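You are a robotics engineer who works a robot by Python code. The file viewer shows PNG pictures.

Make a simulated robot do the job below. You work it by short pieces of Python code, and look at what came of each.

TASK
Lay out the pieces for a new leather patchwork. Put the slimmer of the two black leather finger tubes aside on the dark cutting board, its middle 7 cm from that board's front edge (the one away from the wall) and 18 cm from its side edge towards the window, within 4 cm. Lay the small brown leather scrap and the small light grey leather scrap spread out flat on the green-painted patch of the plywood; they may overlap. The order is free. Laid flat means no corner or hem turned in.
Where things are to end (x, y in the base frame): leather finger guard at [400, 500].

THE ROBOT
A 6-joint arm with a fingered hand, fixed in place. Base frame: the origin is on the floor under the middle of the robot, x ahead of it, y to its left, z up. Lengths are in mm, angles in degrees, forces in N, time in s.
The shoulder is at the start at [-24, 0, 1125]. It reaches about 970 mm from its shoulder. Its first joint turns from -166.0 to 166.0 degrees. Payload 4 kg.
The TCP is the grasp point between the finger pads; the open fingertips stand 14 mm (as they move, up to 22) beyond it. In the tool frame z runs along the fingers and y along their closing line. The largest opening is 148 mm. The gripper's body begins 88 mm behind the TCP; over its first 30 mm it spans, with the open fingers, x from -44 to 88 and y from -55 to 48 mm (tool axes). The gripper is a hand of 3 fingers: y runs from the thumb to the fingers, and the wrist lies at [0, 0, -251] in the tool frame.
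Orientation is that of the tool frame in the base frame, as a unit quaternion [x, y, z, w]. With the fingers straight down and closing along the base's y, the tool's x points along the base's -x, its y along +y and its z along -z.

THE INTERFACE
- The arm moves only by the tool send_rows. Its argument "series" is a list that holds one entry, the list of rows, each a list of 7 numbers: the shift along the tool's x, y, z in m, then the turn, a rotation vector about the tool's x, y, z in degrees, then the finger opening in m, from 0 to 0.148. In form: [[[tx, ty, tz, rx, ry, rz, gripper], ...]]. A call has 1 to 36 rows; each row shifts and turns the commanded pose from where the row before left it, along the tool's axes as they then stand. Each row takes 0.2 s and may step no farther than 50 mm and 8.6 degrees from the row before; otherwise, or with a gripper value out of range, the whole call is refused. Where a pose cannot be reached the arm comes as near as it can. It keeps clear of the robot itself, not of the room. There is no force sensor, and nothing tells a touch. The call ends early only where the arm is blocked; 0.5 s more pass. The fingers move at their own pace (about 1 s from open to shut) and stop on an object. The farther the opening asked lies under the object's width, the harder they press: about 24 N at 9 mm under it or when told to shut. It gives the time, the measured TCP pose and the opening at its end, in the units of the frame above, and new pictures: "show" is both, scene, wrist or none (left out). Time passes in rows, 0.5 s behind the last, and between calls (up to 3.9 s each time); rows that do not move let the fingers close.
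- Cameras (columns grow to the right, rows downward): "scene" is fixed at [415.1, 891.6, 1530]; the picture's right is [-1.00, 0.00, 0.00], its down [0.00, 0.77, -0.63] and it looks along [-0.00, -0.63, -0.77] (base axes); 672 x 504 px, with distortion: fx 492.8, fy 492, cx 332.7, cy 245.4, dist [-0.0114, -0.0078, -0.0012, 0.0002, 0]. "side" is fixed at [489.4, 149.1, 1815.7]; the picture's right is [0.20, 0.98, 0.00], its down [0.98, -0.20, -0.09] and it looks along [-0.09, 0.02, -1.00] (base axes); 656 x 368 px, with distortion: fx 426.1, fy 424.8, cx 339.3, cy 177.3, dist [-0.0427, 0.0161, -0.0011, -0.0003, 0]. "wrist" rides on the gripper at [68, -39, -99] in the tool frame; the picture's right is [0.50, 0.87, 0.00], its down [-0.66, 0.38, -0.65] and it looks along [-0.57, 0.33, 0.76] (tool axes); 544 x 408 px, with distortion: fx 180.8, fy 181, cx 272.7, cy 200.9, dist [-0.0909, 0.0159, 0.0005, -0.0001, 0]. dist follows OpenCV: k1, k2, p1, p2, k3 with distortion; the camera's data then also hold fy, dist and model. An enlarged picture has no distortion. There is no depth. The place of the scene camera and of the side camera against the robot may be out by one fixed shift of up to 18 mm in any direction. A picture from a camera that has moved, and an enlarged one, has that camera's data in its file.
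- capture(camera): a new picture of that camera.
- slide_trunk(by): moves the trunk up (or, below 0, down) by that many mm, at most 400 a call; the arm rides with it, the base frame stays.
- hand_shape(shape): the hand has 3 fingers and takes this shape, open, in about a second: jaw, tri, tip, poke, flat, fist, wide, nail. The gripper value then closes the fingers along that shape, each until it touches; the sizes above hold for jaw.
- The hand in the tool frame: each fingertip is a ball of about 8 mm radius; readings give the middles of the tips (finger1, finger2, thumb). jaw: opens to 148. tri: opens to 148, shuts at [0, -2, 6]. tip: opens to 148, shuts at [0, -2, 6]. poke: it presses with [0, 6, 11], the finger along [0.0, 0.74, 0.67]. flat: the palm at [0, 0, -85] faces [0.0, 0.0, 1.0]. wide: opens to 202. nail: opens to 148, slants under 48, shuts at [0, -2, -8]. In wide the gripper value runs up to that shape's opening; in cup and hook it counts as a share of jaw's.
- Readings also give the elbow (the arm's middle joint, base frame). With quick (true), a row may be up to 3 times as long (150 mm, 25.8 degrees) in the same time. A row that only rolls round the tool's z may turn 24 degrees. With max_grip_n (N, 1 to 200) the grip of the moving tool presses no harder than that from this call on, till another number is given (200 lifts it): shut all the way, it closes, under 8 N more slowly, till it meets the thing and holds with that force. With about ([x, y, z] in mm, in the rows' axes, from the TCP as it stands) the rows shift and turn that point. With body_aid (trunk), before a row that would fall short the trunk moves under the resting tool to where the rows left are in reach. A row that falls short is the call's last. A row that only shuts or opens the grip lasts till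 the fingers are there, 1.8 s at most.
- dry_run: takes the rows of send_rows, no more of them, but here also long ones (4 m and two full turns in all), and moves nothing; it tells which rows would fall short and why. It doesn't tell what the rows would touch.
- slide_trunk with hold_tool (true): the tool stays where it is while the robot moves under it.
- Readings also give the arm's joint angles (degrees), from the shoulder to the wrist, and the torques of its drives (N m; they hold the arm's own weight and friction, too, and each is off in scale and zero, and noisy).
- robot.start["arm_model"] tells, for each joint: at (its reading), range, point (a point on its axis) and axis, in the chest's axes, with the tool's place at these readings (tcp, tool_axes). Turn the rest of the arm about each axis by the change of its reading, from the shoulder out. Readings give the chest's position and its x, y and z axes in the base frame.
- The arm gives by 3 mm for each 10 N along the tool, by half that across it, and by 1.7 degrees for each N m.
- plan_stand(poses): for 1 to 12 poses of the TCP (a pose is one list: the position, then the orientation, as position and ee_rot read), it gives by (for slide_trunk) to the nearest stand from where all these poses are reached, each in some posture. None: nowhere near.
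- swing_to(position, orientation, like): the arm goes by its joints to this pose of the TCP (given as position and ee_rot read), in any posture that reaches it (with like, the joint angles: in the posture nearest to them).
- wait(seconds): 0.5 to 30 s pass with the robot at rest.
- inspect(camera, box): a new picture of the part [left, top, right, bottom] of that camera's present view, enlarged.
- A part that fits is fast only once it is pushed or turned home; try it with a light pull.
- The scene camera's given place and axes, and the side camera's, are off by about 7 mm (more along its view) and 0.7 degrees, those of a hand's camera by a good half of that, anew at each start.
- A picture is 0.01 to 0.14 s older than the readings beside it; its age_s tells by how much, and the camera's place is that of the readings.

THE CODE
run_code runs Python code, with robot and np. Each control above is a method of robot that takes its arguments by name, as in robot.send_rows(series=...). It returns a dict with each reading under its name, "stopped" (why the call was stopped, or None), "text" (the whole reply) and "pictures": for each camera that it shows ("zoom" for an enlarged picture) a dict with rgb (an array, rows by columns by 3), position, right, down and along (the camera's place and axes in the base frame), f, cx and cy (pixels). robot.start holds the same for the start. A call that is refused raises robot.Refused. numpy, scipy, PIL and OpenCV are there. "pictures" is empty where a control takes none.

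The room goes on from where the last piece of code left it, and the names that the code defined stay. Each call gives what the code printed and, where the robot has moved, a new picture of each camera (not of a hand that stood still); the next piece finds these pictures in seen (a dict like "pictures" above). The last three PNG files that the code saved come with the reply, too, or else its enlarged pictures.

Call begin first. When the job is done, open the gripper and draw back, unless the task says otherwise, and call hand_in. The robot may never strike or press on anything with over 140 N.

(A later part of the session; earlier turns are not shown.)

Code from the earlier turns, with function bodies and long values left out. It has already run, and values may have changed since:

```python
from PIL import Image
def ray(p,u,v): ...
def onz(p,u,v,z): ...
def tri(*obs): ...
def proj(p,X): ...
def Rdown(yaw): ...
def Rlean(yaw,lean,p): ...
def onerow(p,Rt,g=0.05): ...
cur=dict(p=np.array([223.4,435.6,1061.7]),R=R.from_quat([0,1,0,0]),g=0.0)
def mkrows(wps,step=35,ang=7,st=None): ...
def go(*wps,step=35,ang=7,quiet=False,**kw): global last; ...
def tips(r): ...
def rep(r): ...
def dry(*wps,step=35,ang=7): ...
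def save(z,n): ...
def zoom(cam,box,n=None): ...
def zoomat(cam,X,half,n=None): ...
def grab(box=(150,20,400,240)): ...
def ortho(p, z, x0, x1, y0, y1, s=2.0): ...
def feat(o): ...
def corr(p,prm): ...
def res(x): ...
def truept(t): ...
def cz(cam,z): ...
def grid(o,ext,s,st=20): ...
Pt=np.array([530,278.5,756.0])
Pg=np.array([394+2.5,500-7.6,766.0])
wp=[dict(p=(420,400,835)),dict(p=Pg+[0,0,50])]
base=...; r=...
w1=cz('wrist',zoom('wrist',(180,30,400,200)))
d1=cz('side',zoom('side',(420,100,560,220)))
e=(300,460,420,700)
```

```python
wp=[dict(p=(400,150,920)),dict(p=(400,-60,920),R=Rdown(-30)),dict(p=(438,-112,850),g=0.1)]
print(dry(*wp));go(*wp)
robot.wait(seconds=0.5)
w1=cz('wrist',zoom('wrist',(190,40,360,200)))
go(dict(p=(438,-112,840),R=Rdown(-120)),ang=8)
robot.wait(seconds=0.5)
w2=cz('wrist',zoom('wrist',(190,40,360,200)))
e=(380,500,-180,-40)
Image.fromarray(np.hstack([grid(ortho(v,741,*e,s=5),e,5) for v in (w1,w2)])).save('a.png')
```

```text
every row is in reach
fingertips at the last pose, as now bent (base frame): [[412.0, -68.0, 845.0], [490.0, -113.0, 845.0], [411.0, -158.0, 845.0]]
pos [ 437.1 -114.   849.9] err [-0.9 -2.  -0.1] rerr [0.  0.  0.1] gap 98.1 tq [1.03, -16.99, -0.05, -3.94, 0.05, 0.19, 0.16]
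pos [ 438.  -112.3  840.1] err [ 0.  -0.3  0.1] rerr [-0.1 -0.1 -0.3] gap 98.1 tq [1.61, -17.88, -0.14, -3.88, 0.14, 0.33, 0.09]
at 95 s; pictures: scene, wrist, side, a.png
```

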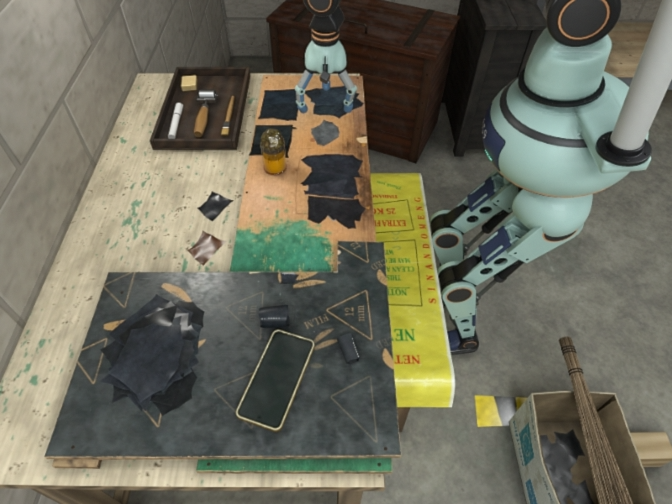

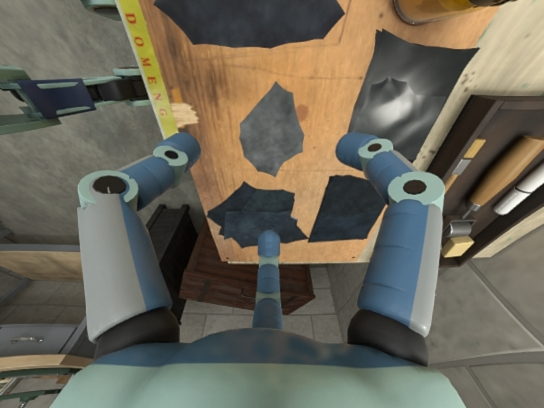

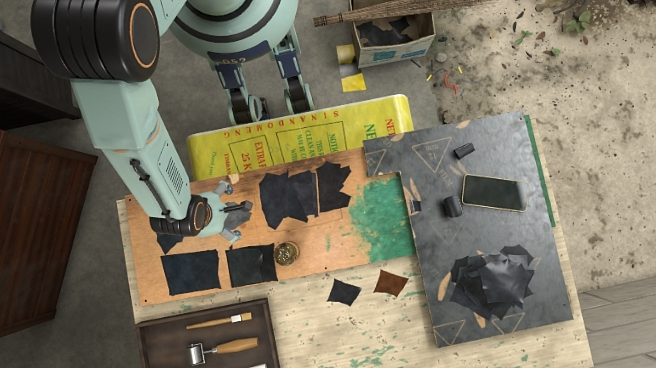

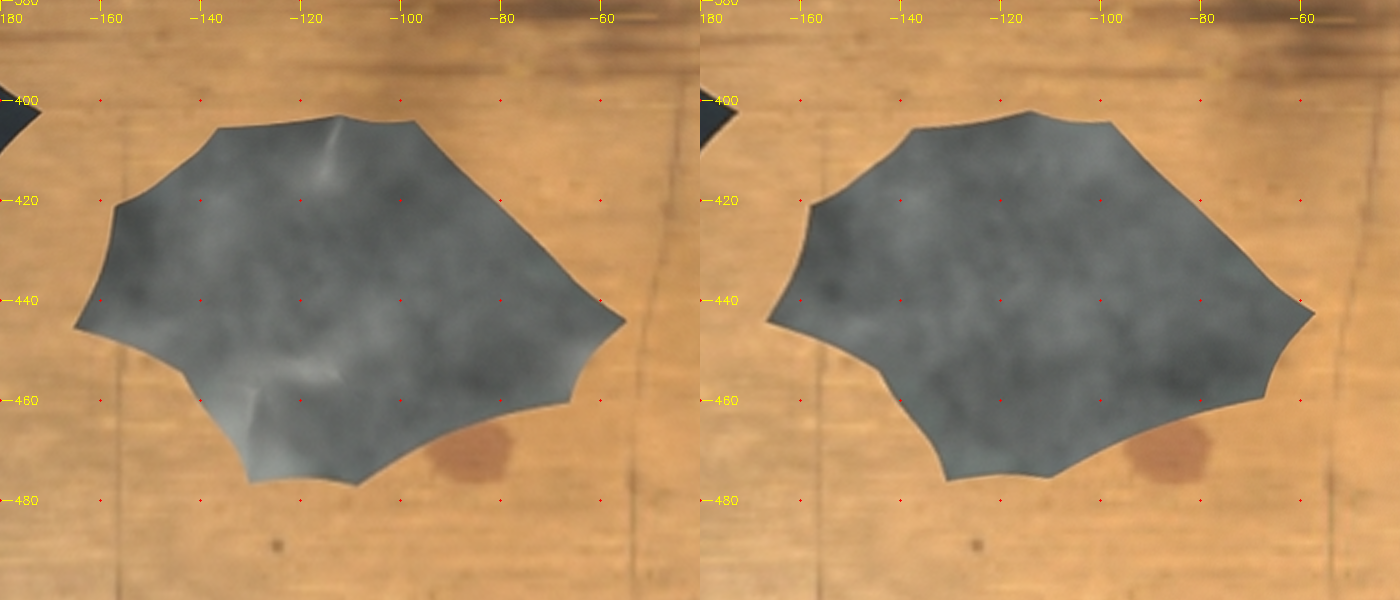

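```python
robot.hand_shape(shape='tip');cur['g']=0.148
Pq=np.array([438,-114,756.])
go(dict(p=Pq+[0,0,50],g=0.036),dict(n=4),step=20,max_grip_n=15)
go(dict(p=Pq+[0,0,12]),step=12)
def touch(z0,z1,thr=1.8,dz=1.5,pr=True):
    base=[]
    for z in np.arange(z0,z1,-dz):
        r=go(dict(p=(cur['p'][0],cur['p'][1],z)),quiet=True)
        tq=r['joint torques']
        if pr: print(round(z,1),np.array(r['position']),tq[1],tq[3],tips(r)[:,2])
        if len(base)<2: base.append(tq[1])
        elif tq[1]-np.mean(base)>thr: break
    return r
r=touch(763,748)
zoom('wrist',(190,100,350,250),'a');zoomat('scene',Pq,40,'b')
```

```text
pos [ 437.6 -115.2  807. ] err [-0.4 -1.2  1. ] rerr [-0.2  0.  -0.1] gap 57.4 tq [1.38, -17.64, -0.17, -3.65, 0.14, 0.25, 0.13]
pos [ 437.9 -114.   768.7] err [-0.1  0.   0.7] rerr [-0.2  0.  -0.1] gap 35.3 tq [1.53, -18.48, -0.15, -2.84, 0.23, 0.16, 0.09]
763.0 [ 436.1 -114.3  764.3] -17.76 -2.81 [758.7 758.9 757.8]
761.5 [ 437.1 -114.2  761.9] -18.19 -3.12 [756.3 756.5 755.4]
760.0 [ 438.2 -115.7  760.4] -18.09 -2.77 [754.8 755.  753.9]
758.5 [ 438.2 -114.6  759.2] -18.08 -3.25 [753.6 753.8 752.7]
757.0 [ 438.2 -115.5  758.9] -18.26 -3.4 [753.3 753.5 752.4]
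755.5 [ 436.6 -115.6  756.2] -18.42 -3.19 [750.6 750.8 749.7]
754.0 [ 436.6 -115.7  755.7] -16.91 -2.78 [750.1 750.3 749.2]
752.5 [ 438.9 -114.6  755.9] -15.92 -2.86 [750.3 750.5 749.4]
at 103 s; pictures: scene, wrist, side, a.png, b.png
```

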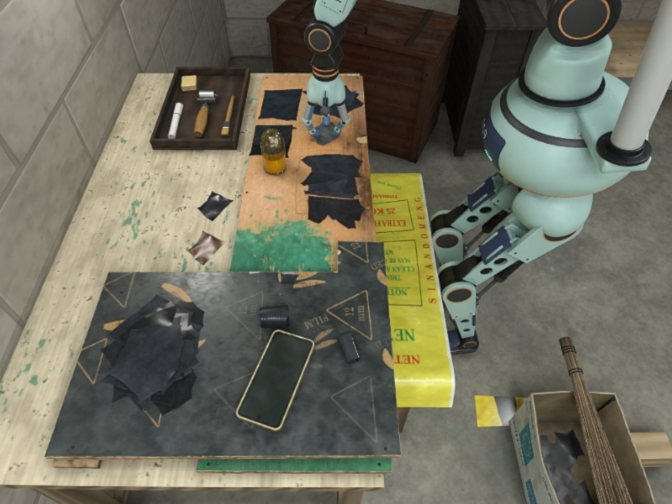

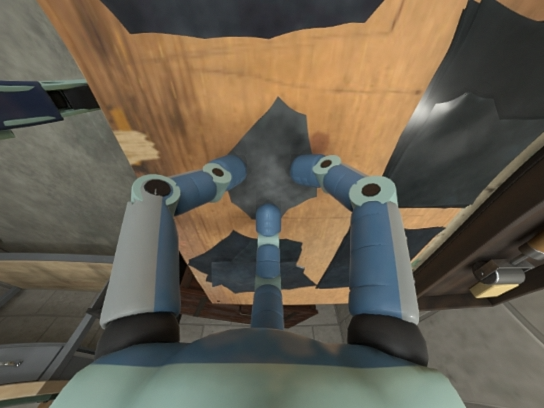

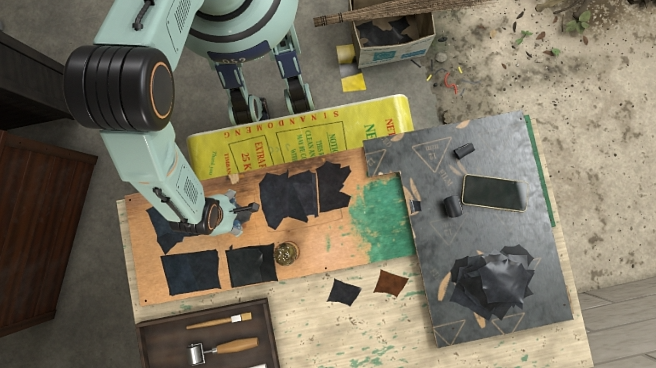

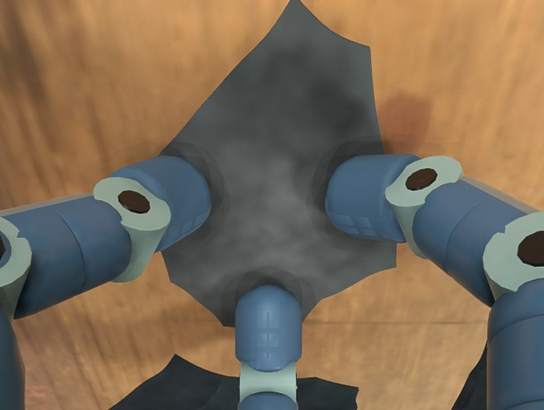

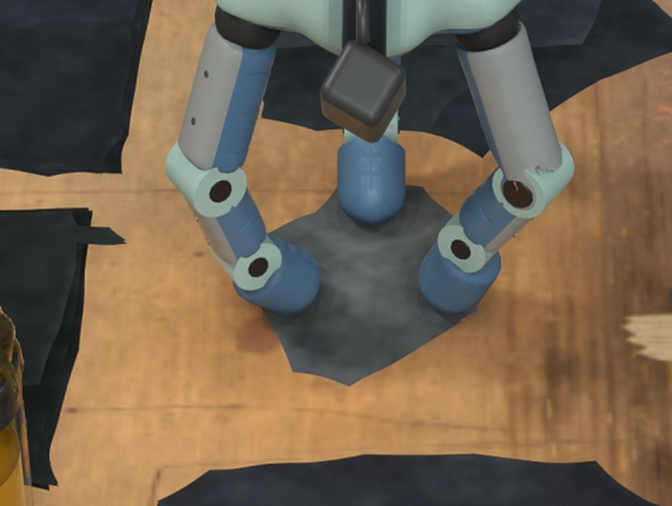

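```python
r=go(dict(g=0.018,ramp=True,n=4),max_grip_n=15);print(tips(r))
zoom('wrist',(190,100,350,250),'a')
r=go(dict(g=0.0,ramp=True,n=4),dict(n=2));print(tips(r))
zoom('wrist',(190,100,350,250),'b');zoomat('scene',Pq,40,'c')
```

```text
pos [ 437.8 -114.3  754.8] err [-0.2 -0.3  2.3] rerr [-0.2  0.  -0.1] gap 17.0 tq [1.69, -17.68, -0.21, -2.56, 0.11, 0.25, 0.13]
[[ 446.4 -108.   753. ]
 [ 437.  -123.1  752.8]
 [ 428.4 -108.4  752.4]]
pos [ 437.8 -114.2  754.8] err [-0.2 -0.2  2.3] rerr [-0.1 -0.1 -0.1] gap 10.7 tq [1.49, -17.18, -0.18, -2.59, 0.12, 0.12, 0.13]
[[ 445.8 -107.8  751.1]
 [ 437.4 -122.7  751.3]
 [ 429.6 -109.4  749.5]]
at 106 s; pictures: scene, wrist, side, a.png, b.png, c.png
```

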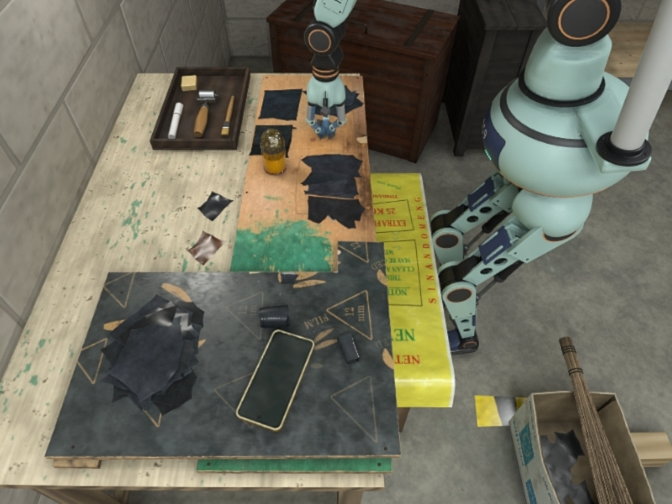

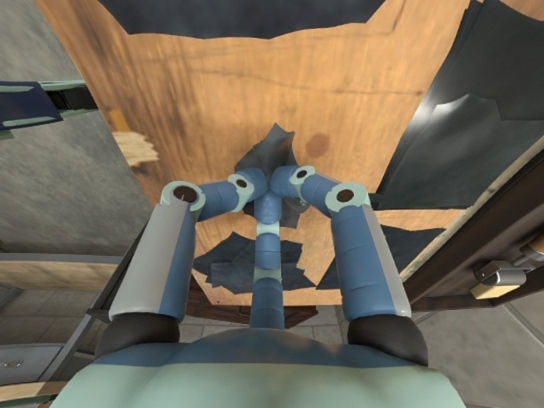

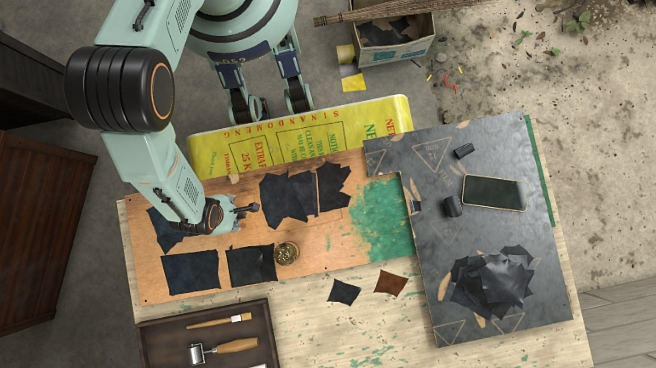

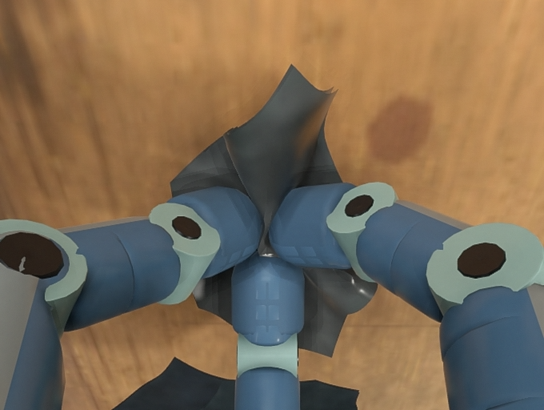

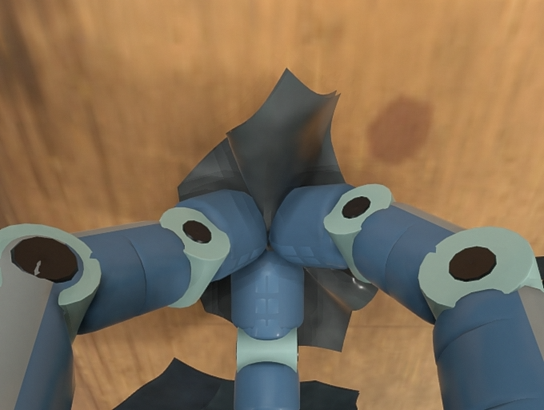

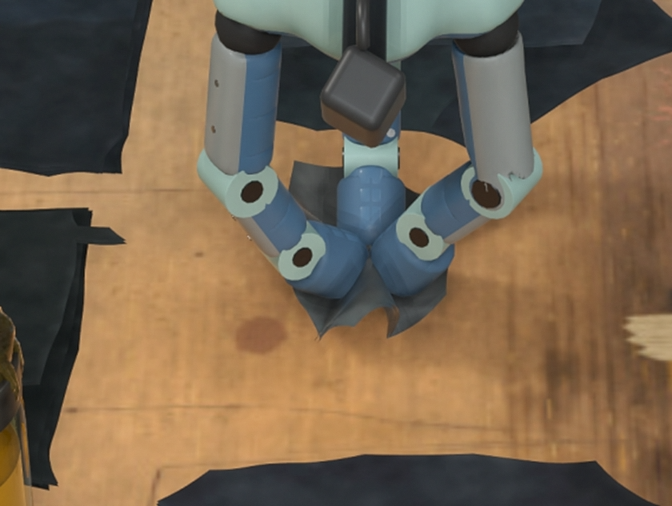

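```python
go(dict(p=(438,-114,770)),step=5)
r=go(dict(p=(438,-114,820)),step=12);print(r['fingertips'])
zoom('wrist',(190,100,350,250),'b');zoomat('scene',(438,-114,800),40,'c')
```

```text
pos [ 437.7 -114.5  771.3] err [-0.3 -0.5  1.3] rerr [-0.2  0.  -0.1] gap 10.7 tq [1.36, -18.67, -0.2, -3.44, 0.07, 0.29, 0.19]
pos [ 437.5 -115.6  821. ] err [-0.5 -1.6  1. ] rerr [-0.2  0.  -0.1] gap 10.7 tq [1.66, -17.57, -0.2, -3.47, 0.16, 0.31, 0.1]
[[9.5, 3.7, 3.7], [-7.6, 3.9, 3.5], [0.1, -9.5, 5.3]]
at 109 s; pictures: scene, wrist, side, b.png, c.png
```

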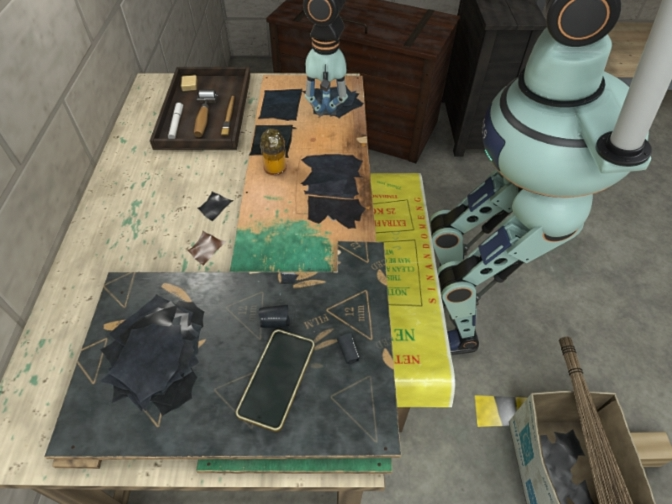

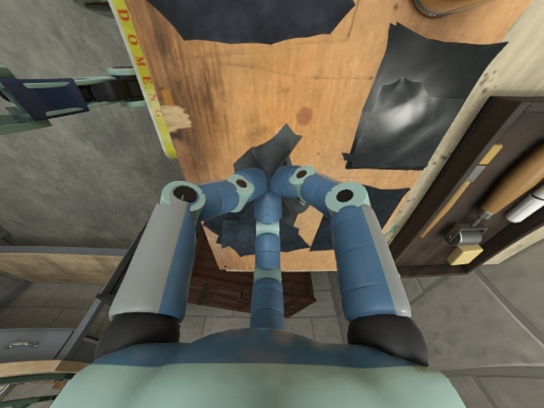

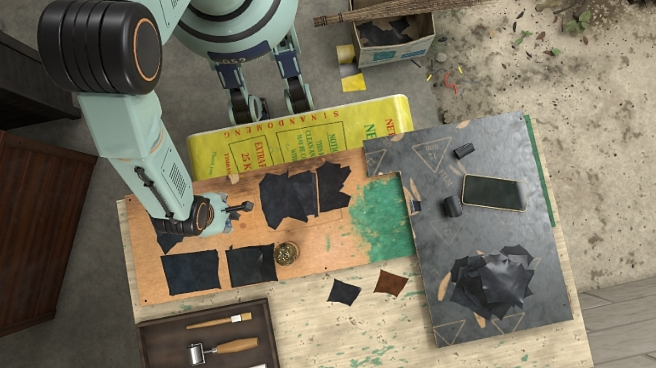

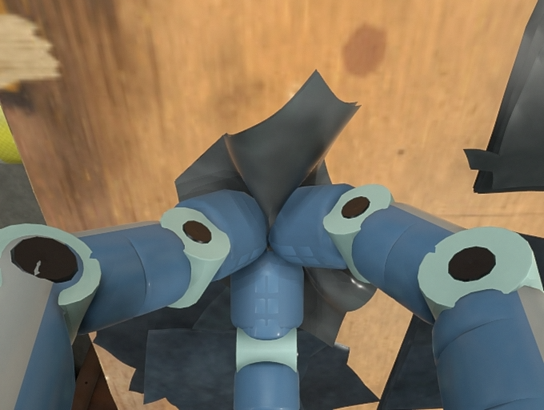

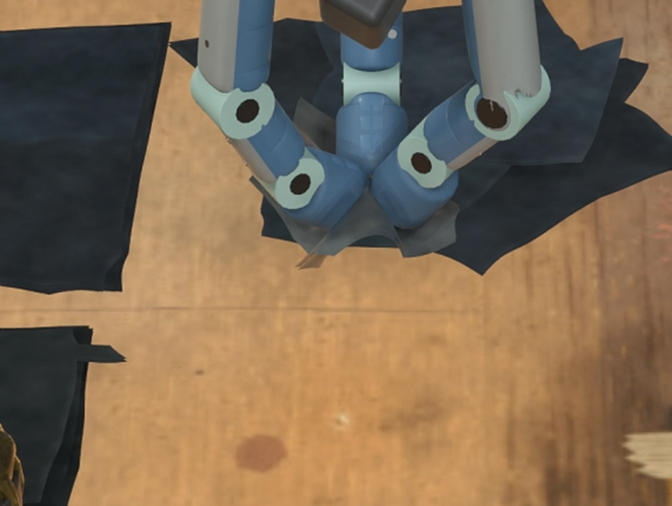

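```python
wp=[dict(p=(415,-70,840)),dict(p=(415,130,840)),dict(p=(478,258,820))]
print(dry(*wp,step=25));r=go(*wp,step=25);print(r['joint angles'])
go(dict(p=(478,258,780)),step=10)
zoom('wrist',(190,100,350,250),'a');zoomat('scene',(478,258,760),45,'b')
```

```text
every row is in reach
fingertips at the last pose, as now bent (base frame): [[486.0, 264.0, 817.0], [478.0, 250.0, 818.0], [470.0, 262.0, 817.0]]
pos [476.3 257.7 820.6] err [-1.7 -0.3  0.6] rerr [ 0.1  0.1 -0.2] gap 10.7 tq [-0.05, -20.12, -0.11, -4.85, 0.23, 0.18, 0.1]
[-27.1, 46.2, 0.0, 89.1, -5.5, 38.1, 61.4]
pos [477.9 257.6 781.2] err [-0.1 -0.4  1.2] rerr [ 0.2 -0.  -0.2] gap 10.7 tq [-0.33, -20.75, -0.19, -4.34, 0.09, 0.12, 0.16]
at 114 s; pictures: scene, wrist, side, a.png, b.png
```

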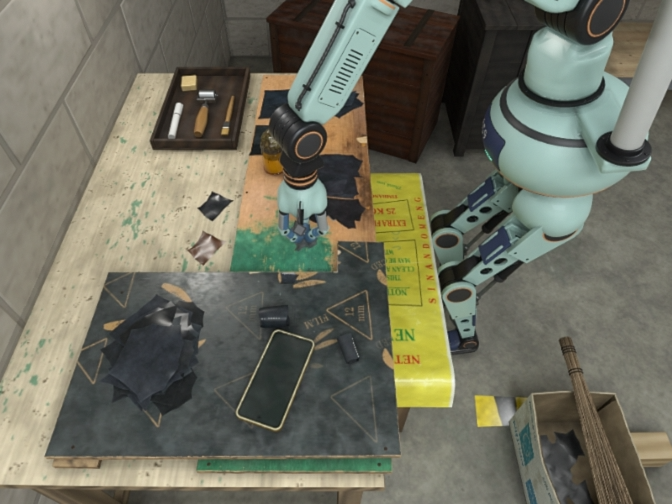

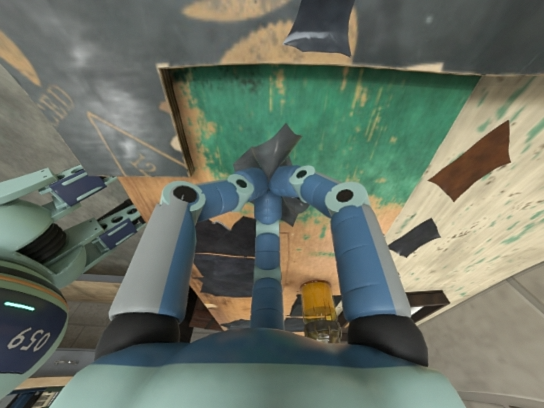

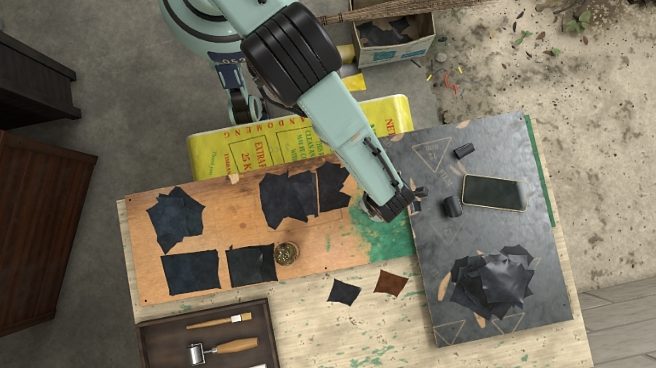

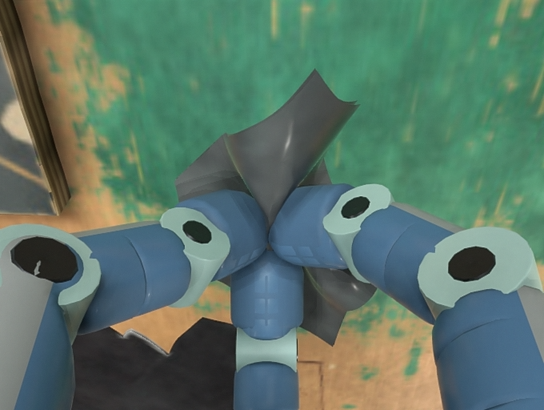

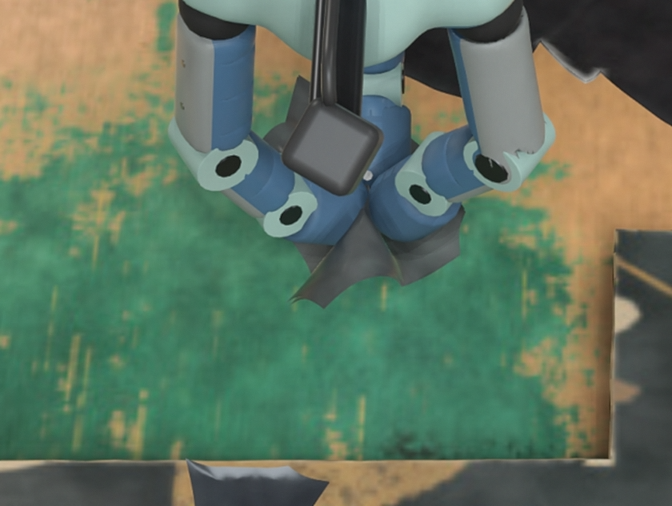

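```python
go(dict(p=(482,263,766)),step=6)
r=go(dict(p=(482,263,755)),step=3);print(tips(r))
r=go(dict(g=0.012),dict(g=0.036,ramp=True,n=8));print(tips(r))
zoom('wrist',(190,100,350,250),'a')
go(dict(p=(482,263,775)),step=5)
go(dict(p=(482,263,830),g=0.036),step=15)
go(dict(g=0.1))
w1=cz('wrist',zoom('wrist',(190,40,360,200),'b'));zoomat('scene',(482,263,745),45,'c')
```

```text
pos [480.8 262.6 767.8] err [-1.2 -0.4  1.8] rerr [ 0.2 -0.  -0.2] gap 10.7 tq [-0.36, -21.34, 0.0, -4.46, 0.15, 0.11, 0.12]
pos [482.  263.1 756.9] err [0.  0.1 1.9] rerr [ 0.2 -0.  -0.2] gap 10.7 tq [-0.34, -20.83, -0.1, -4.4, 0.11, 0.13, 0.19]
[[489.9 268.3 752.9]
 [481.6 254.6 753.4]
 [473.8 268.  751.6]]
pos [481.8 263.  756.9] err [-0.2  0.   1.9] rerr [ 0.2 -0.  -0.2] gap 34.8 tq [-0.47, -20.82, -0.06, -4.64, 0.14, 0.18, 0.13]
[[503.9 276.  751.2]
 [482.4 237.2 749.8]
 [458.8 276.4 751.3]]
pos [482.2 263.3 776.8] err [0.2 0.3 1.8] rerr [ 0.2 -0.  -0.2] gap 35.1 tq [-0.39, -20.37, -0.21, -4.88, 0.17, 0.28, 0.13]
pos [480.9 263.3 831.6] err [-1.1  0.3  1.6] rerr [ 0.2 -0.   0. ] gap 35.1 tq [-0.23, -19.98, -0.08, -5.21, 0.22, 0.25, 0.11]
pos [481.  263.2 831.2] err [-1.   0.2  1.2] rerr [ 0.2 -0.   0. ] gap 98.9 tq [-0.29, -20.11, -0.3, -5.14, 0.16, 0.21, 0.14]
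at 122 s; pictures: scene, wrist, side, a.png, b.png, c.png
```

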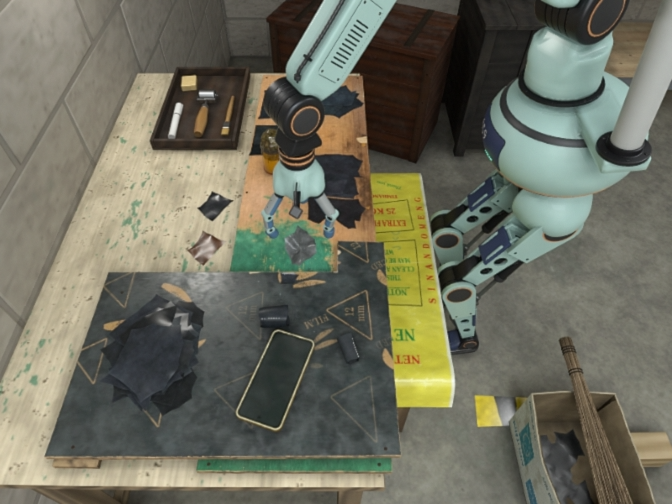

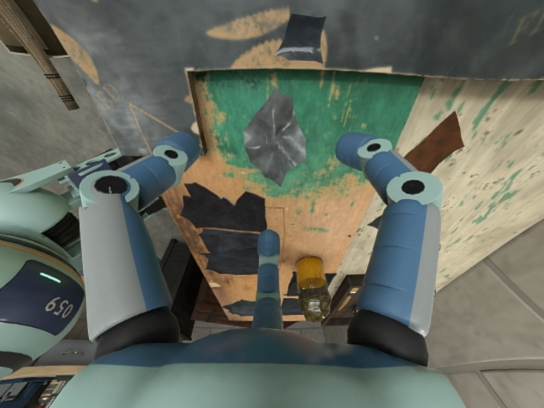

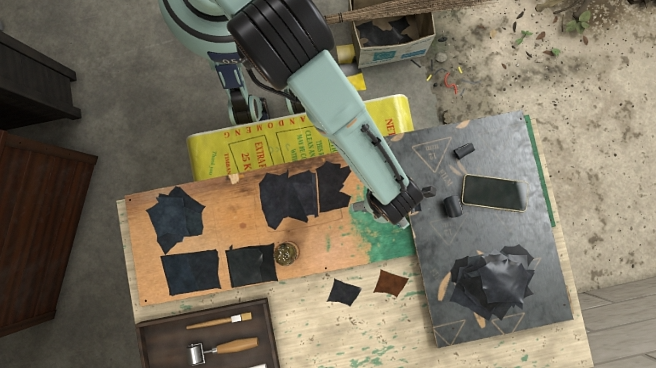

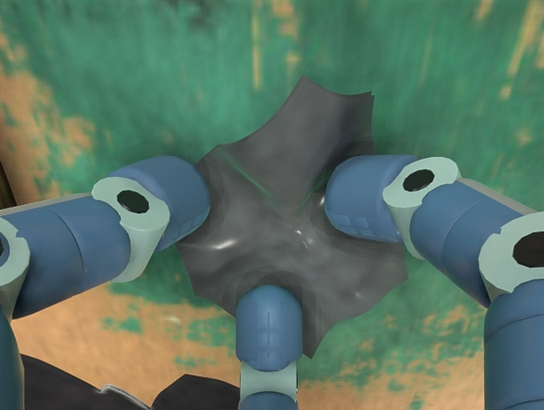

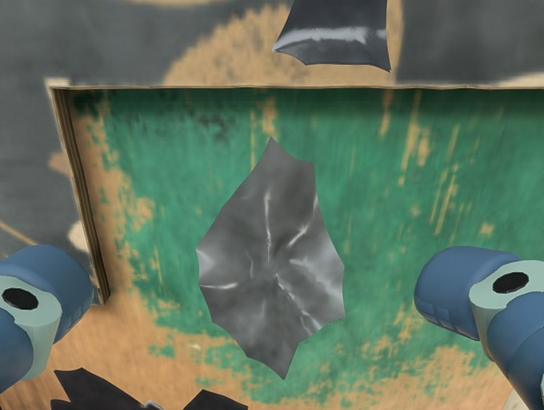

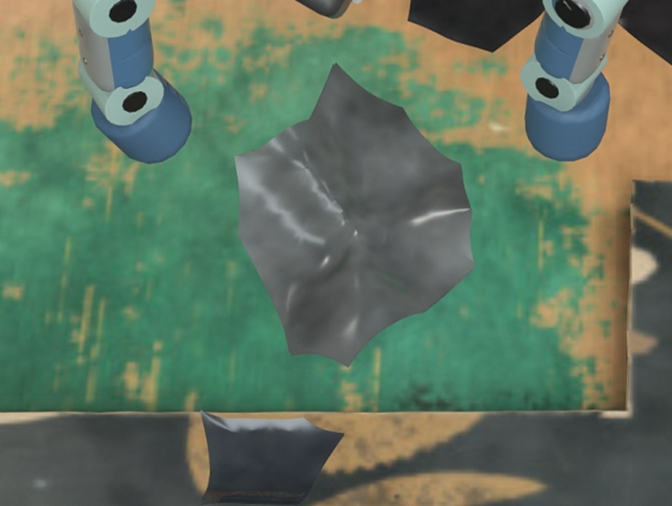

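```python
s1=cz('scene',zoomat('scene',(482,263,745),45))
go(dict(p=(490,263,830),R=Rdown(0)),ang=8);robot.wait(seconds=0.5)
w2=cz('wrist',zoom('wrist',(190,40,360,200)))
e=(422,542,197,337)
Image.fromarray(np.hstack([grid(ortho(v,741,*e,s=4),e,4) for v in (w1,w2,s1)])).save('a.png')
```

```text
pos [488.6 262.8 831.8] err [-1.4 -0.2  1.8] rerr [0.2 0.3 0. ] gap 98.9 tq [-0.37, -19.96, -0.08, -5.34, 0.11, 0.34, 0.15]
at 126 s; pictures: scene, wrist, side, a.png
```

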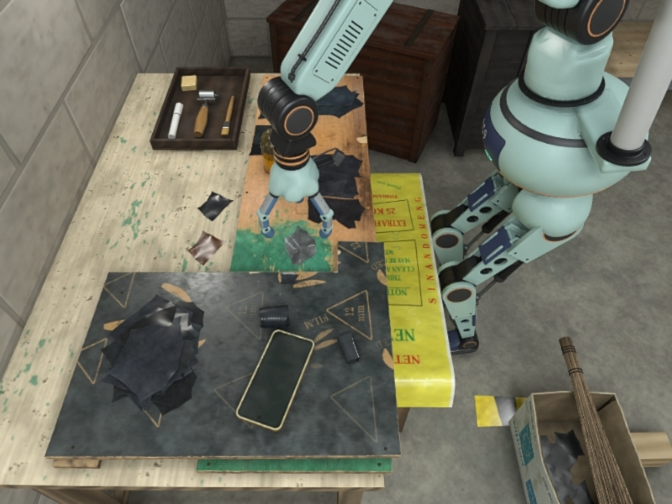

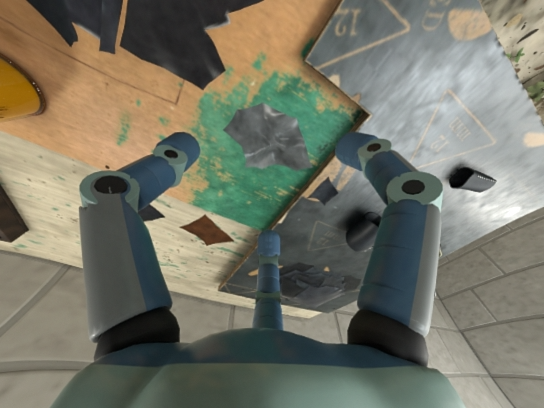

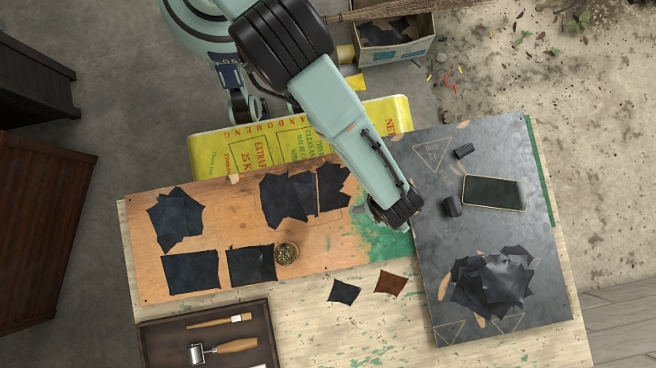

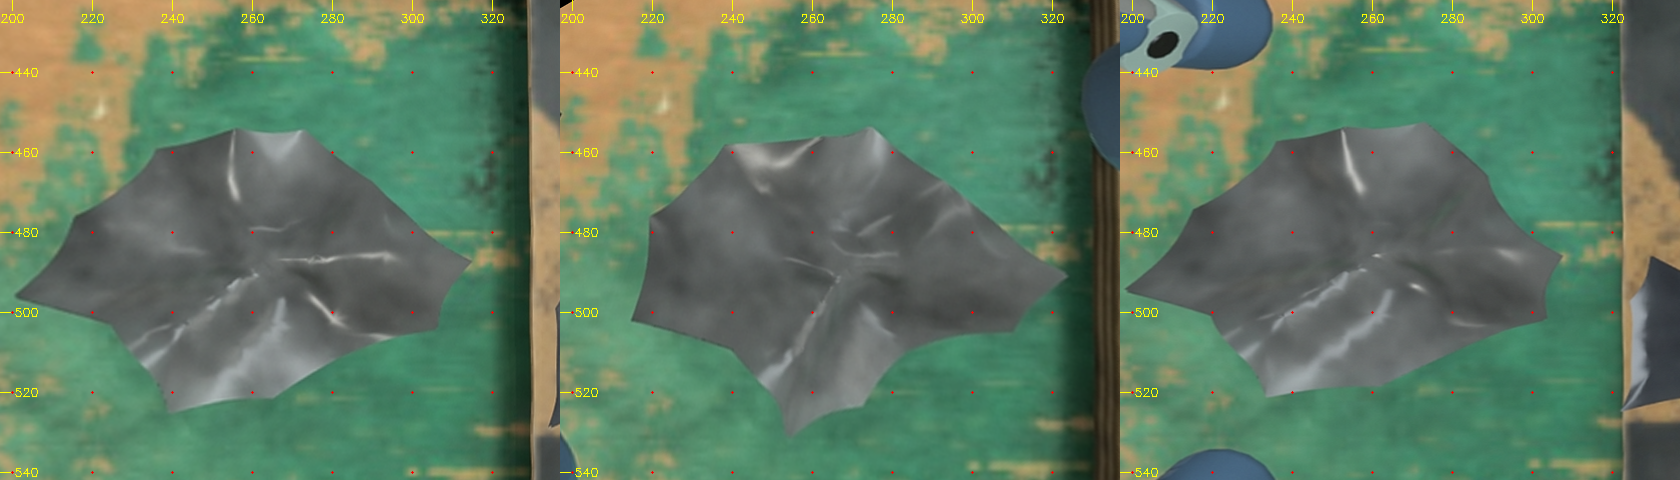

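```python
def trio(vs,pts,z=741):
    obs=[]
    for v,(x,y) in zip(vs,pts):
        u,w=proj(v,(x,y,z))[0];obs.append((v,u,w))
    return tri(*obs)
def o2(px,py,i,e=e,s=4,W=560): return (e[0]+py/s,e[2]+(px-i*W)/s)
for nm,pp in {'-y tip':((15,297),(632,320),(1125,289)),'c2':((167,412),(789,437),(1267,397)),'c3':((274,398),(863,406),(1381,385)),'c4':((438,329),(1014,331),(1546,319)),'+y tip':((472,262),(1068,276),(1562,257)),'c6':((303,130),(872,127),(1427,124)),'c7':((235,129),(822,137),(1343,129)),'c8':((156,149),(726,144),(1276,141)),'c9':((75,215),(651,216),(1193,210)),'ctr':((257,273),(838,277),(1378,256))}.items():
    print(nm,trio((w1,w2,s1),[o2(*p,i) for i,p in enumerate(pp)]))
```

```text
-y tip (array([493.6, 216.1, 761.3]), [1.5, 0.4, 1.2])
c2 (array([519.3, 251. , 762.2]), [1.3, 0.5, 0.8])
c3 (array([518.1, 270.1, 751.4]), [1.4, 0.3, 1.2])
c4 (array([502.3, 307.8, 746.9]), [1.4, 0.2, 1.2])
+y tip (array([486.2, 317. , 754. ]), [1.2, 0.3, 1.0])
c6 (array([453.7, 274.1, 742.1]), [1.3, 0.6, 0.9])
c7 (array([454.7, 260.3, 750.4]), [1.2, 0.5, 0.8])
c8 (array([458.1, 237.8, 743.2]), [1.6, 0.8, 0.9])
c9 (array([474.9, 219.6, 746.1]), [1.2, 0.5, 0.7])
ctr (array([488.2, 264.9, 747. ]), [2.2, 0.8, 2.8])
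at 126 s; pictures: none, as the robot has not moved
```

```python
Pc=np.array([487,263,756.])
go(dict(p=(487,263,800),R=Rdown(-75),g=0.03),ang=8)
go(dict(p=(487,263,770)),step=10)
r=go(dict(p=(487,263,752)),step=3);print(tips(r))
zoom('wrist',(190,100,350,250),'a')
r=go(dict(g=0.044,ramp=True,n=7));print(tips(r))
robot.wait(seconds=2)
zoom('wrist',(190,100,350,250),'b')
go(dict(p=(487,263,775)),step=5)
def look(c,yaws=(-120,0),zc=830,hx=60,hy=70,name='c',z=741):
    vs=[]
    go(dict(p=(cur['p'][0],cur['p'][1],max(cur['p'][2],800))),step=15,quiet=True)
    for y in yaws:
        go(dict(p=(c[0],c[1],zc),R=Rdown(y),g=0.1),ang=8,quiet=True);robot.wait(seconds=0.5)
        vs.append(cz('wrist',zoom('wrist',(185,35,365,205))))
    vs.append(cz('scene',zoomat('scene',(c[0],c[1],745),45)))
    e=(c[0]-hx,c[0]+hx,c[1]-hy,c[1]+hy)
    Image.fromarray(np.hstack([grid(ortho(v,z,*e,s=4),e,4) for v in vs])).save(name+'.png')
    return vs,e
vs,e=look((484,265))
```

```text
pos [486.9 262.1 800.3] err [-0.1 -0.9  0.3] rerr [0.2 0.1 0.1] gap 29.0 tq [-0.33, -20.58, -0.28, -4.66, 0.15, 0.13, 0.09]
pos [488.1 262.  770.6] err [ 1.1 -1.   0.6] rerr [0.3 0.  0.1] gap 29.0 tq [-0.29, -20.77, -0.17, -4.33, 0.09, 0.14, 0.18]
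pos [486.6 263.9 755.3] err [-0.4  0.9  3.3] rerr [0.3 0.  0.1] gap 29.7 tq [0.25, -17.41, -0.08, -3.66, 0.16, 0.02, 0.11]
[[491.7 286.5 748.5]
 [503.1 248.3 749.9]
 [464.5 258.  749. ]]
pos [486.4 263.5 754.9] err [-0.6  0.5  2.9] rerr [ 0.4 -0.   0.1] gap 46.7 tq [-0.22, -18.31, -0.16, -4.23, 0.23, -0.04, 0.08]
[[495.2 292.2 749.2]
 [508.9 242.3 749.4]
 [457.  255.3 748.7]]
pos [486.1 262.5 775. ] err [-0.9 -0.5  0. ] rerr [0.3 0.  0.1] gap 43.6 tq [-0.15, -20.27, -0.09, -4.91, 0.2, 0.32, 0.12]
at 143 s; pictures: scene, wrist, side, a.png, b.png, c.png
```

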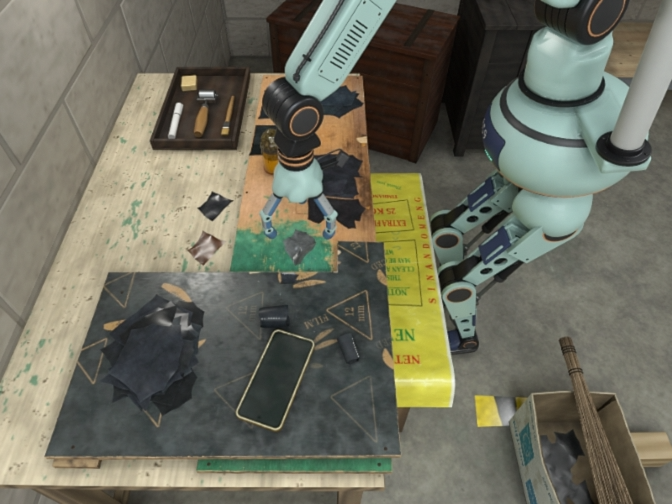

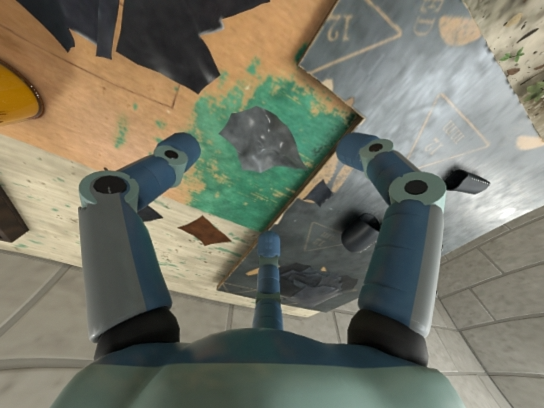

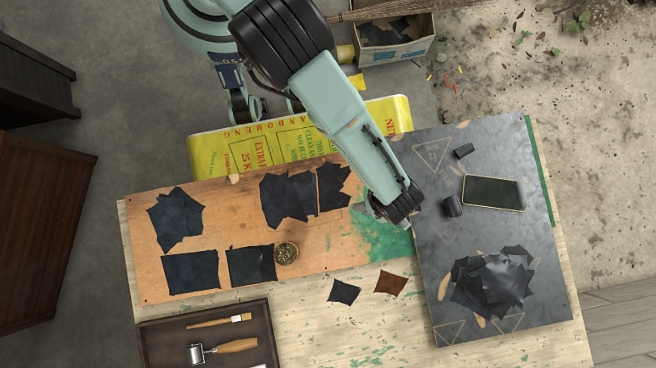

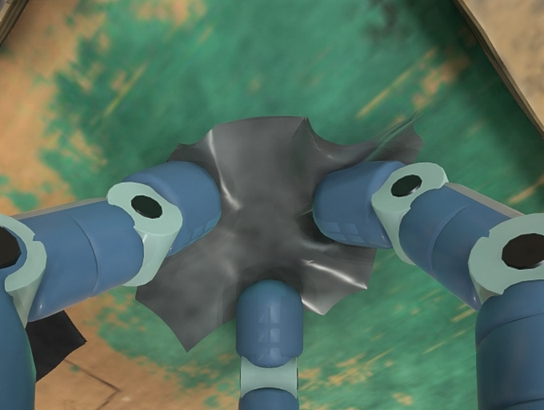

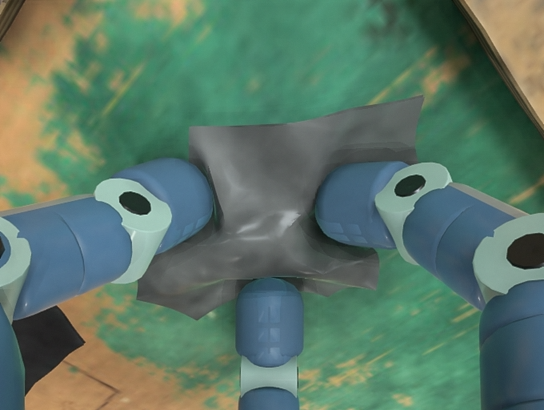

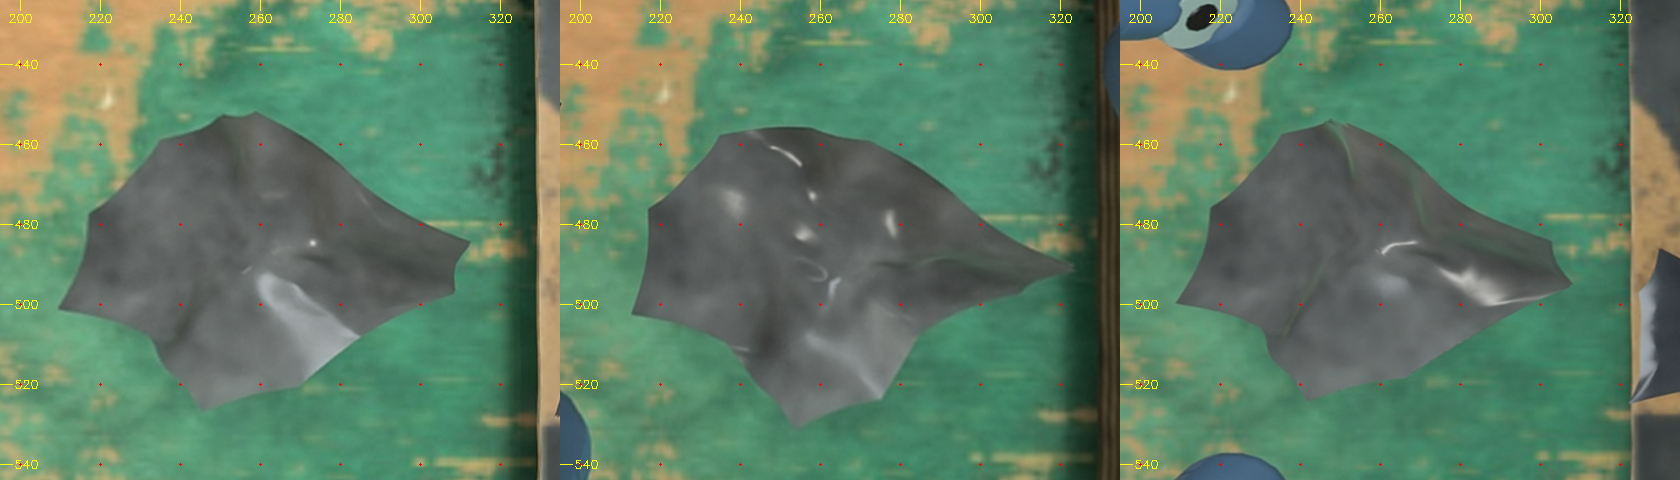

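```python
def wz(X,half=40,n=None):
    return cz('wrist',zoomat('wrist',X,half,n))
ims=[]
c=np.array([484,265,745.])
ims.append(zoomat('scene',c,32)['rgb'][:410,64:608])
for yaw,off in ((-30,(-75,0)),(-120,(0,60)),(60,(0,-70))):
    go(dict(p=(c[0]+off[0],c[1]+off[1],810),R=Rdown(yaw),g=0.148),ang=8,quiet=True);robot.wait(seconds=0.5)
    ims.append(wz(c,50)['rgb'][:410])
print([i.shape for i in ims])
Image.fromarray(np.vstack([np.hstack(ims[:2]),np.hstack(ims[2:])])).save('a.png')
```

```text
[(410, 544, 3), (410, 544, 3), (410, 544, 3), (410, 544, 3)]
at 153 s; pictures: scene, wrist, side, a.png
```

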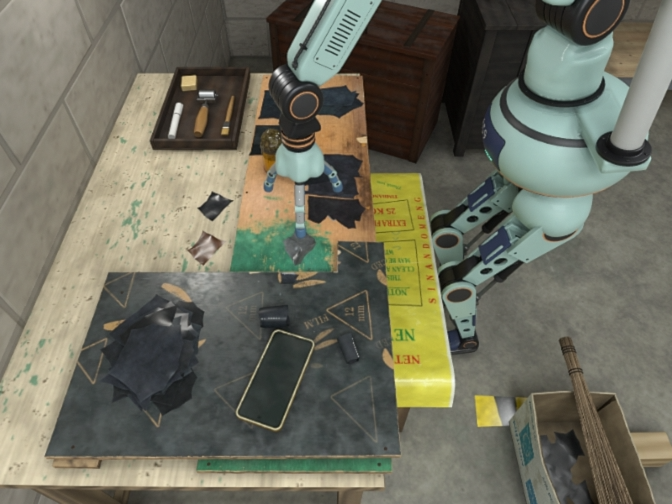

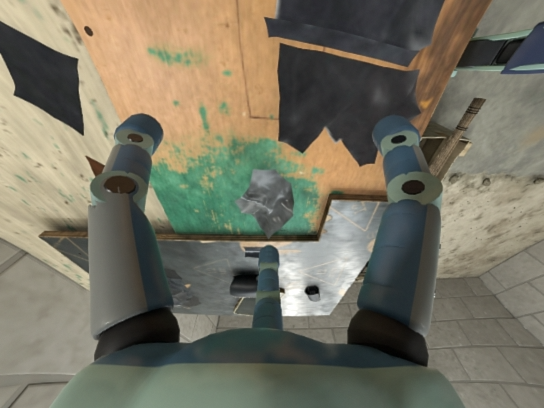

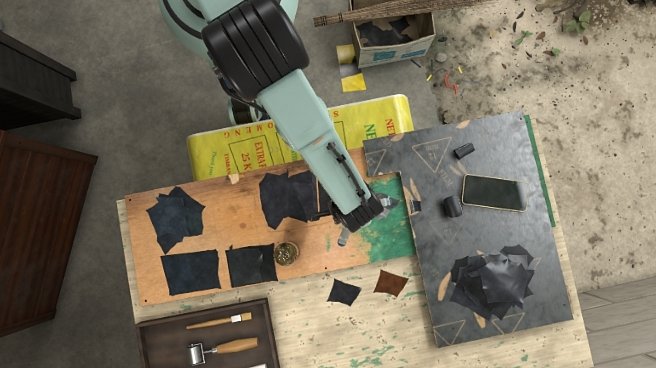

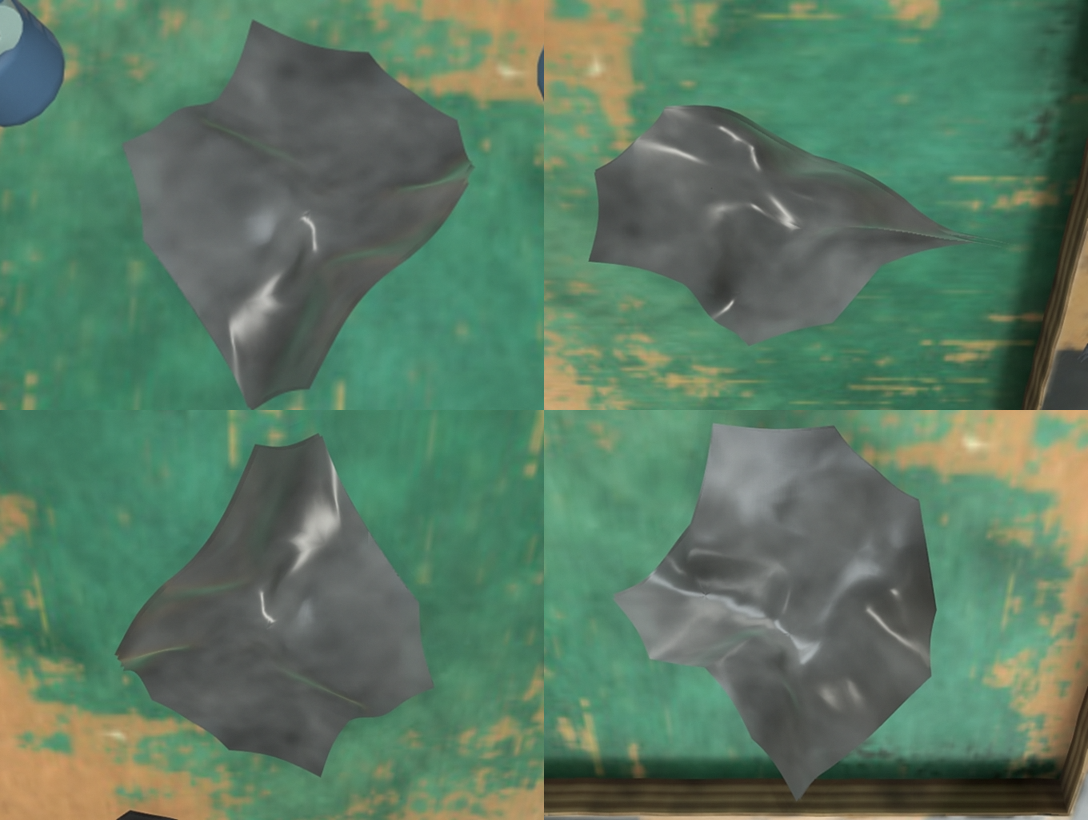

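```python
go(dict(p=(430,230,860),R=Rdown(0)),ang=8,quiet=True)
za=zoomat('scene',c,32)
robot.wait(seconds=30)
zb=zoomat('scene',c,32)
Image.fromarray(np.hstack([za['rgb'],zb['rgb']])).save('a.png')
```

```text
at 185 s; pictures: scene, wrist, side, a.png
```

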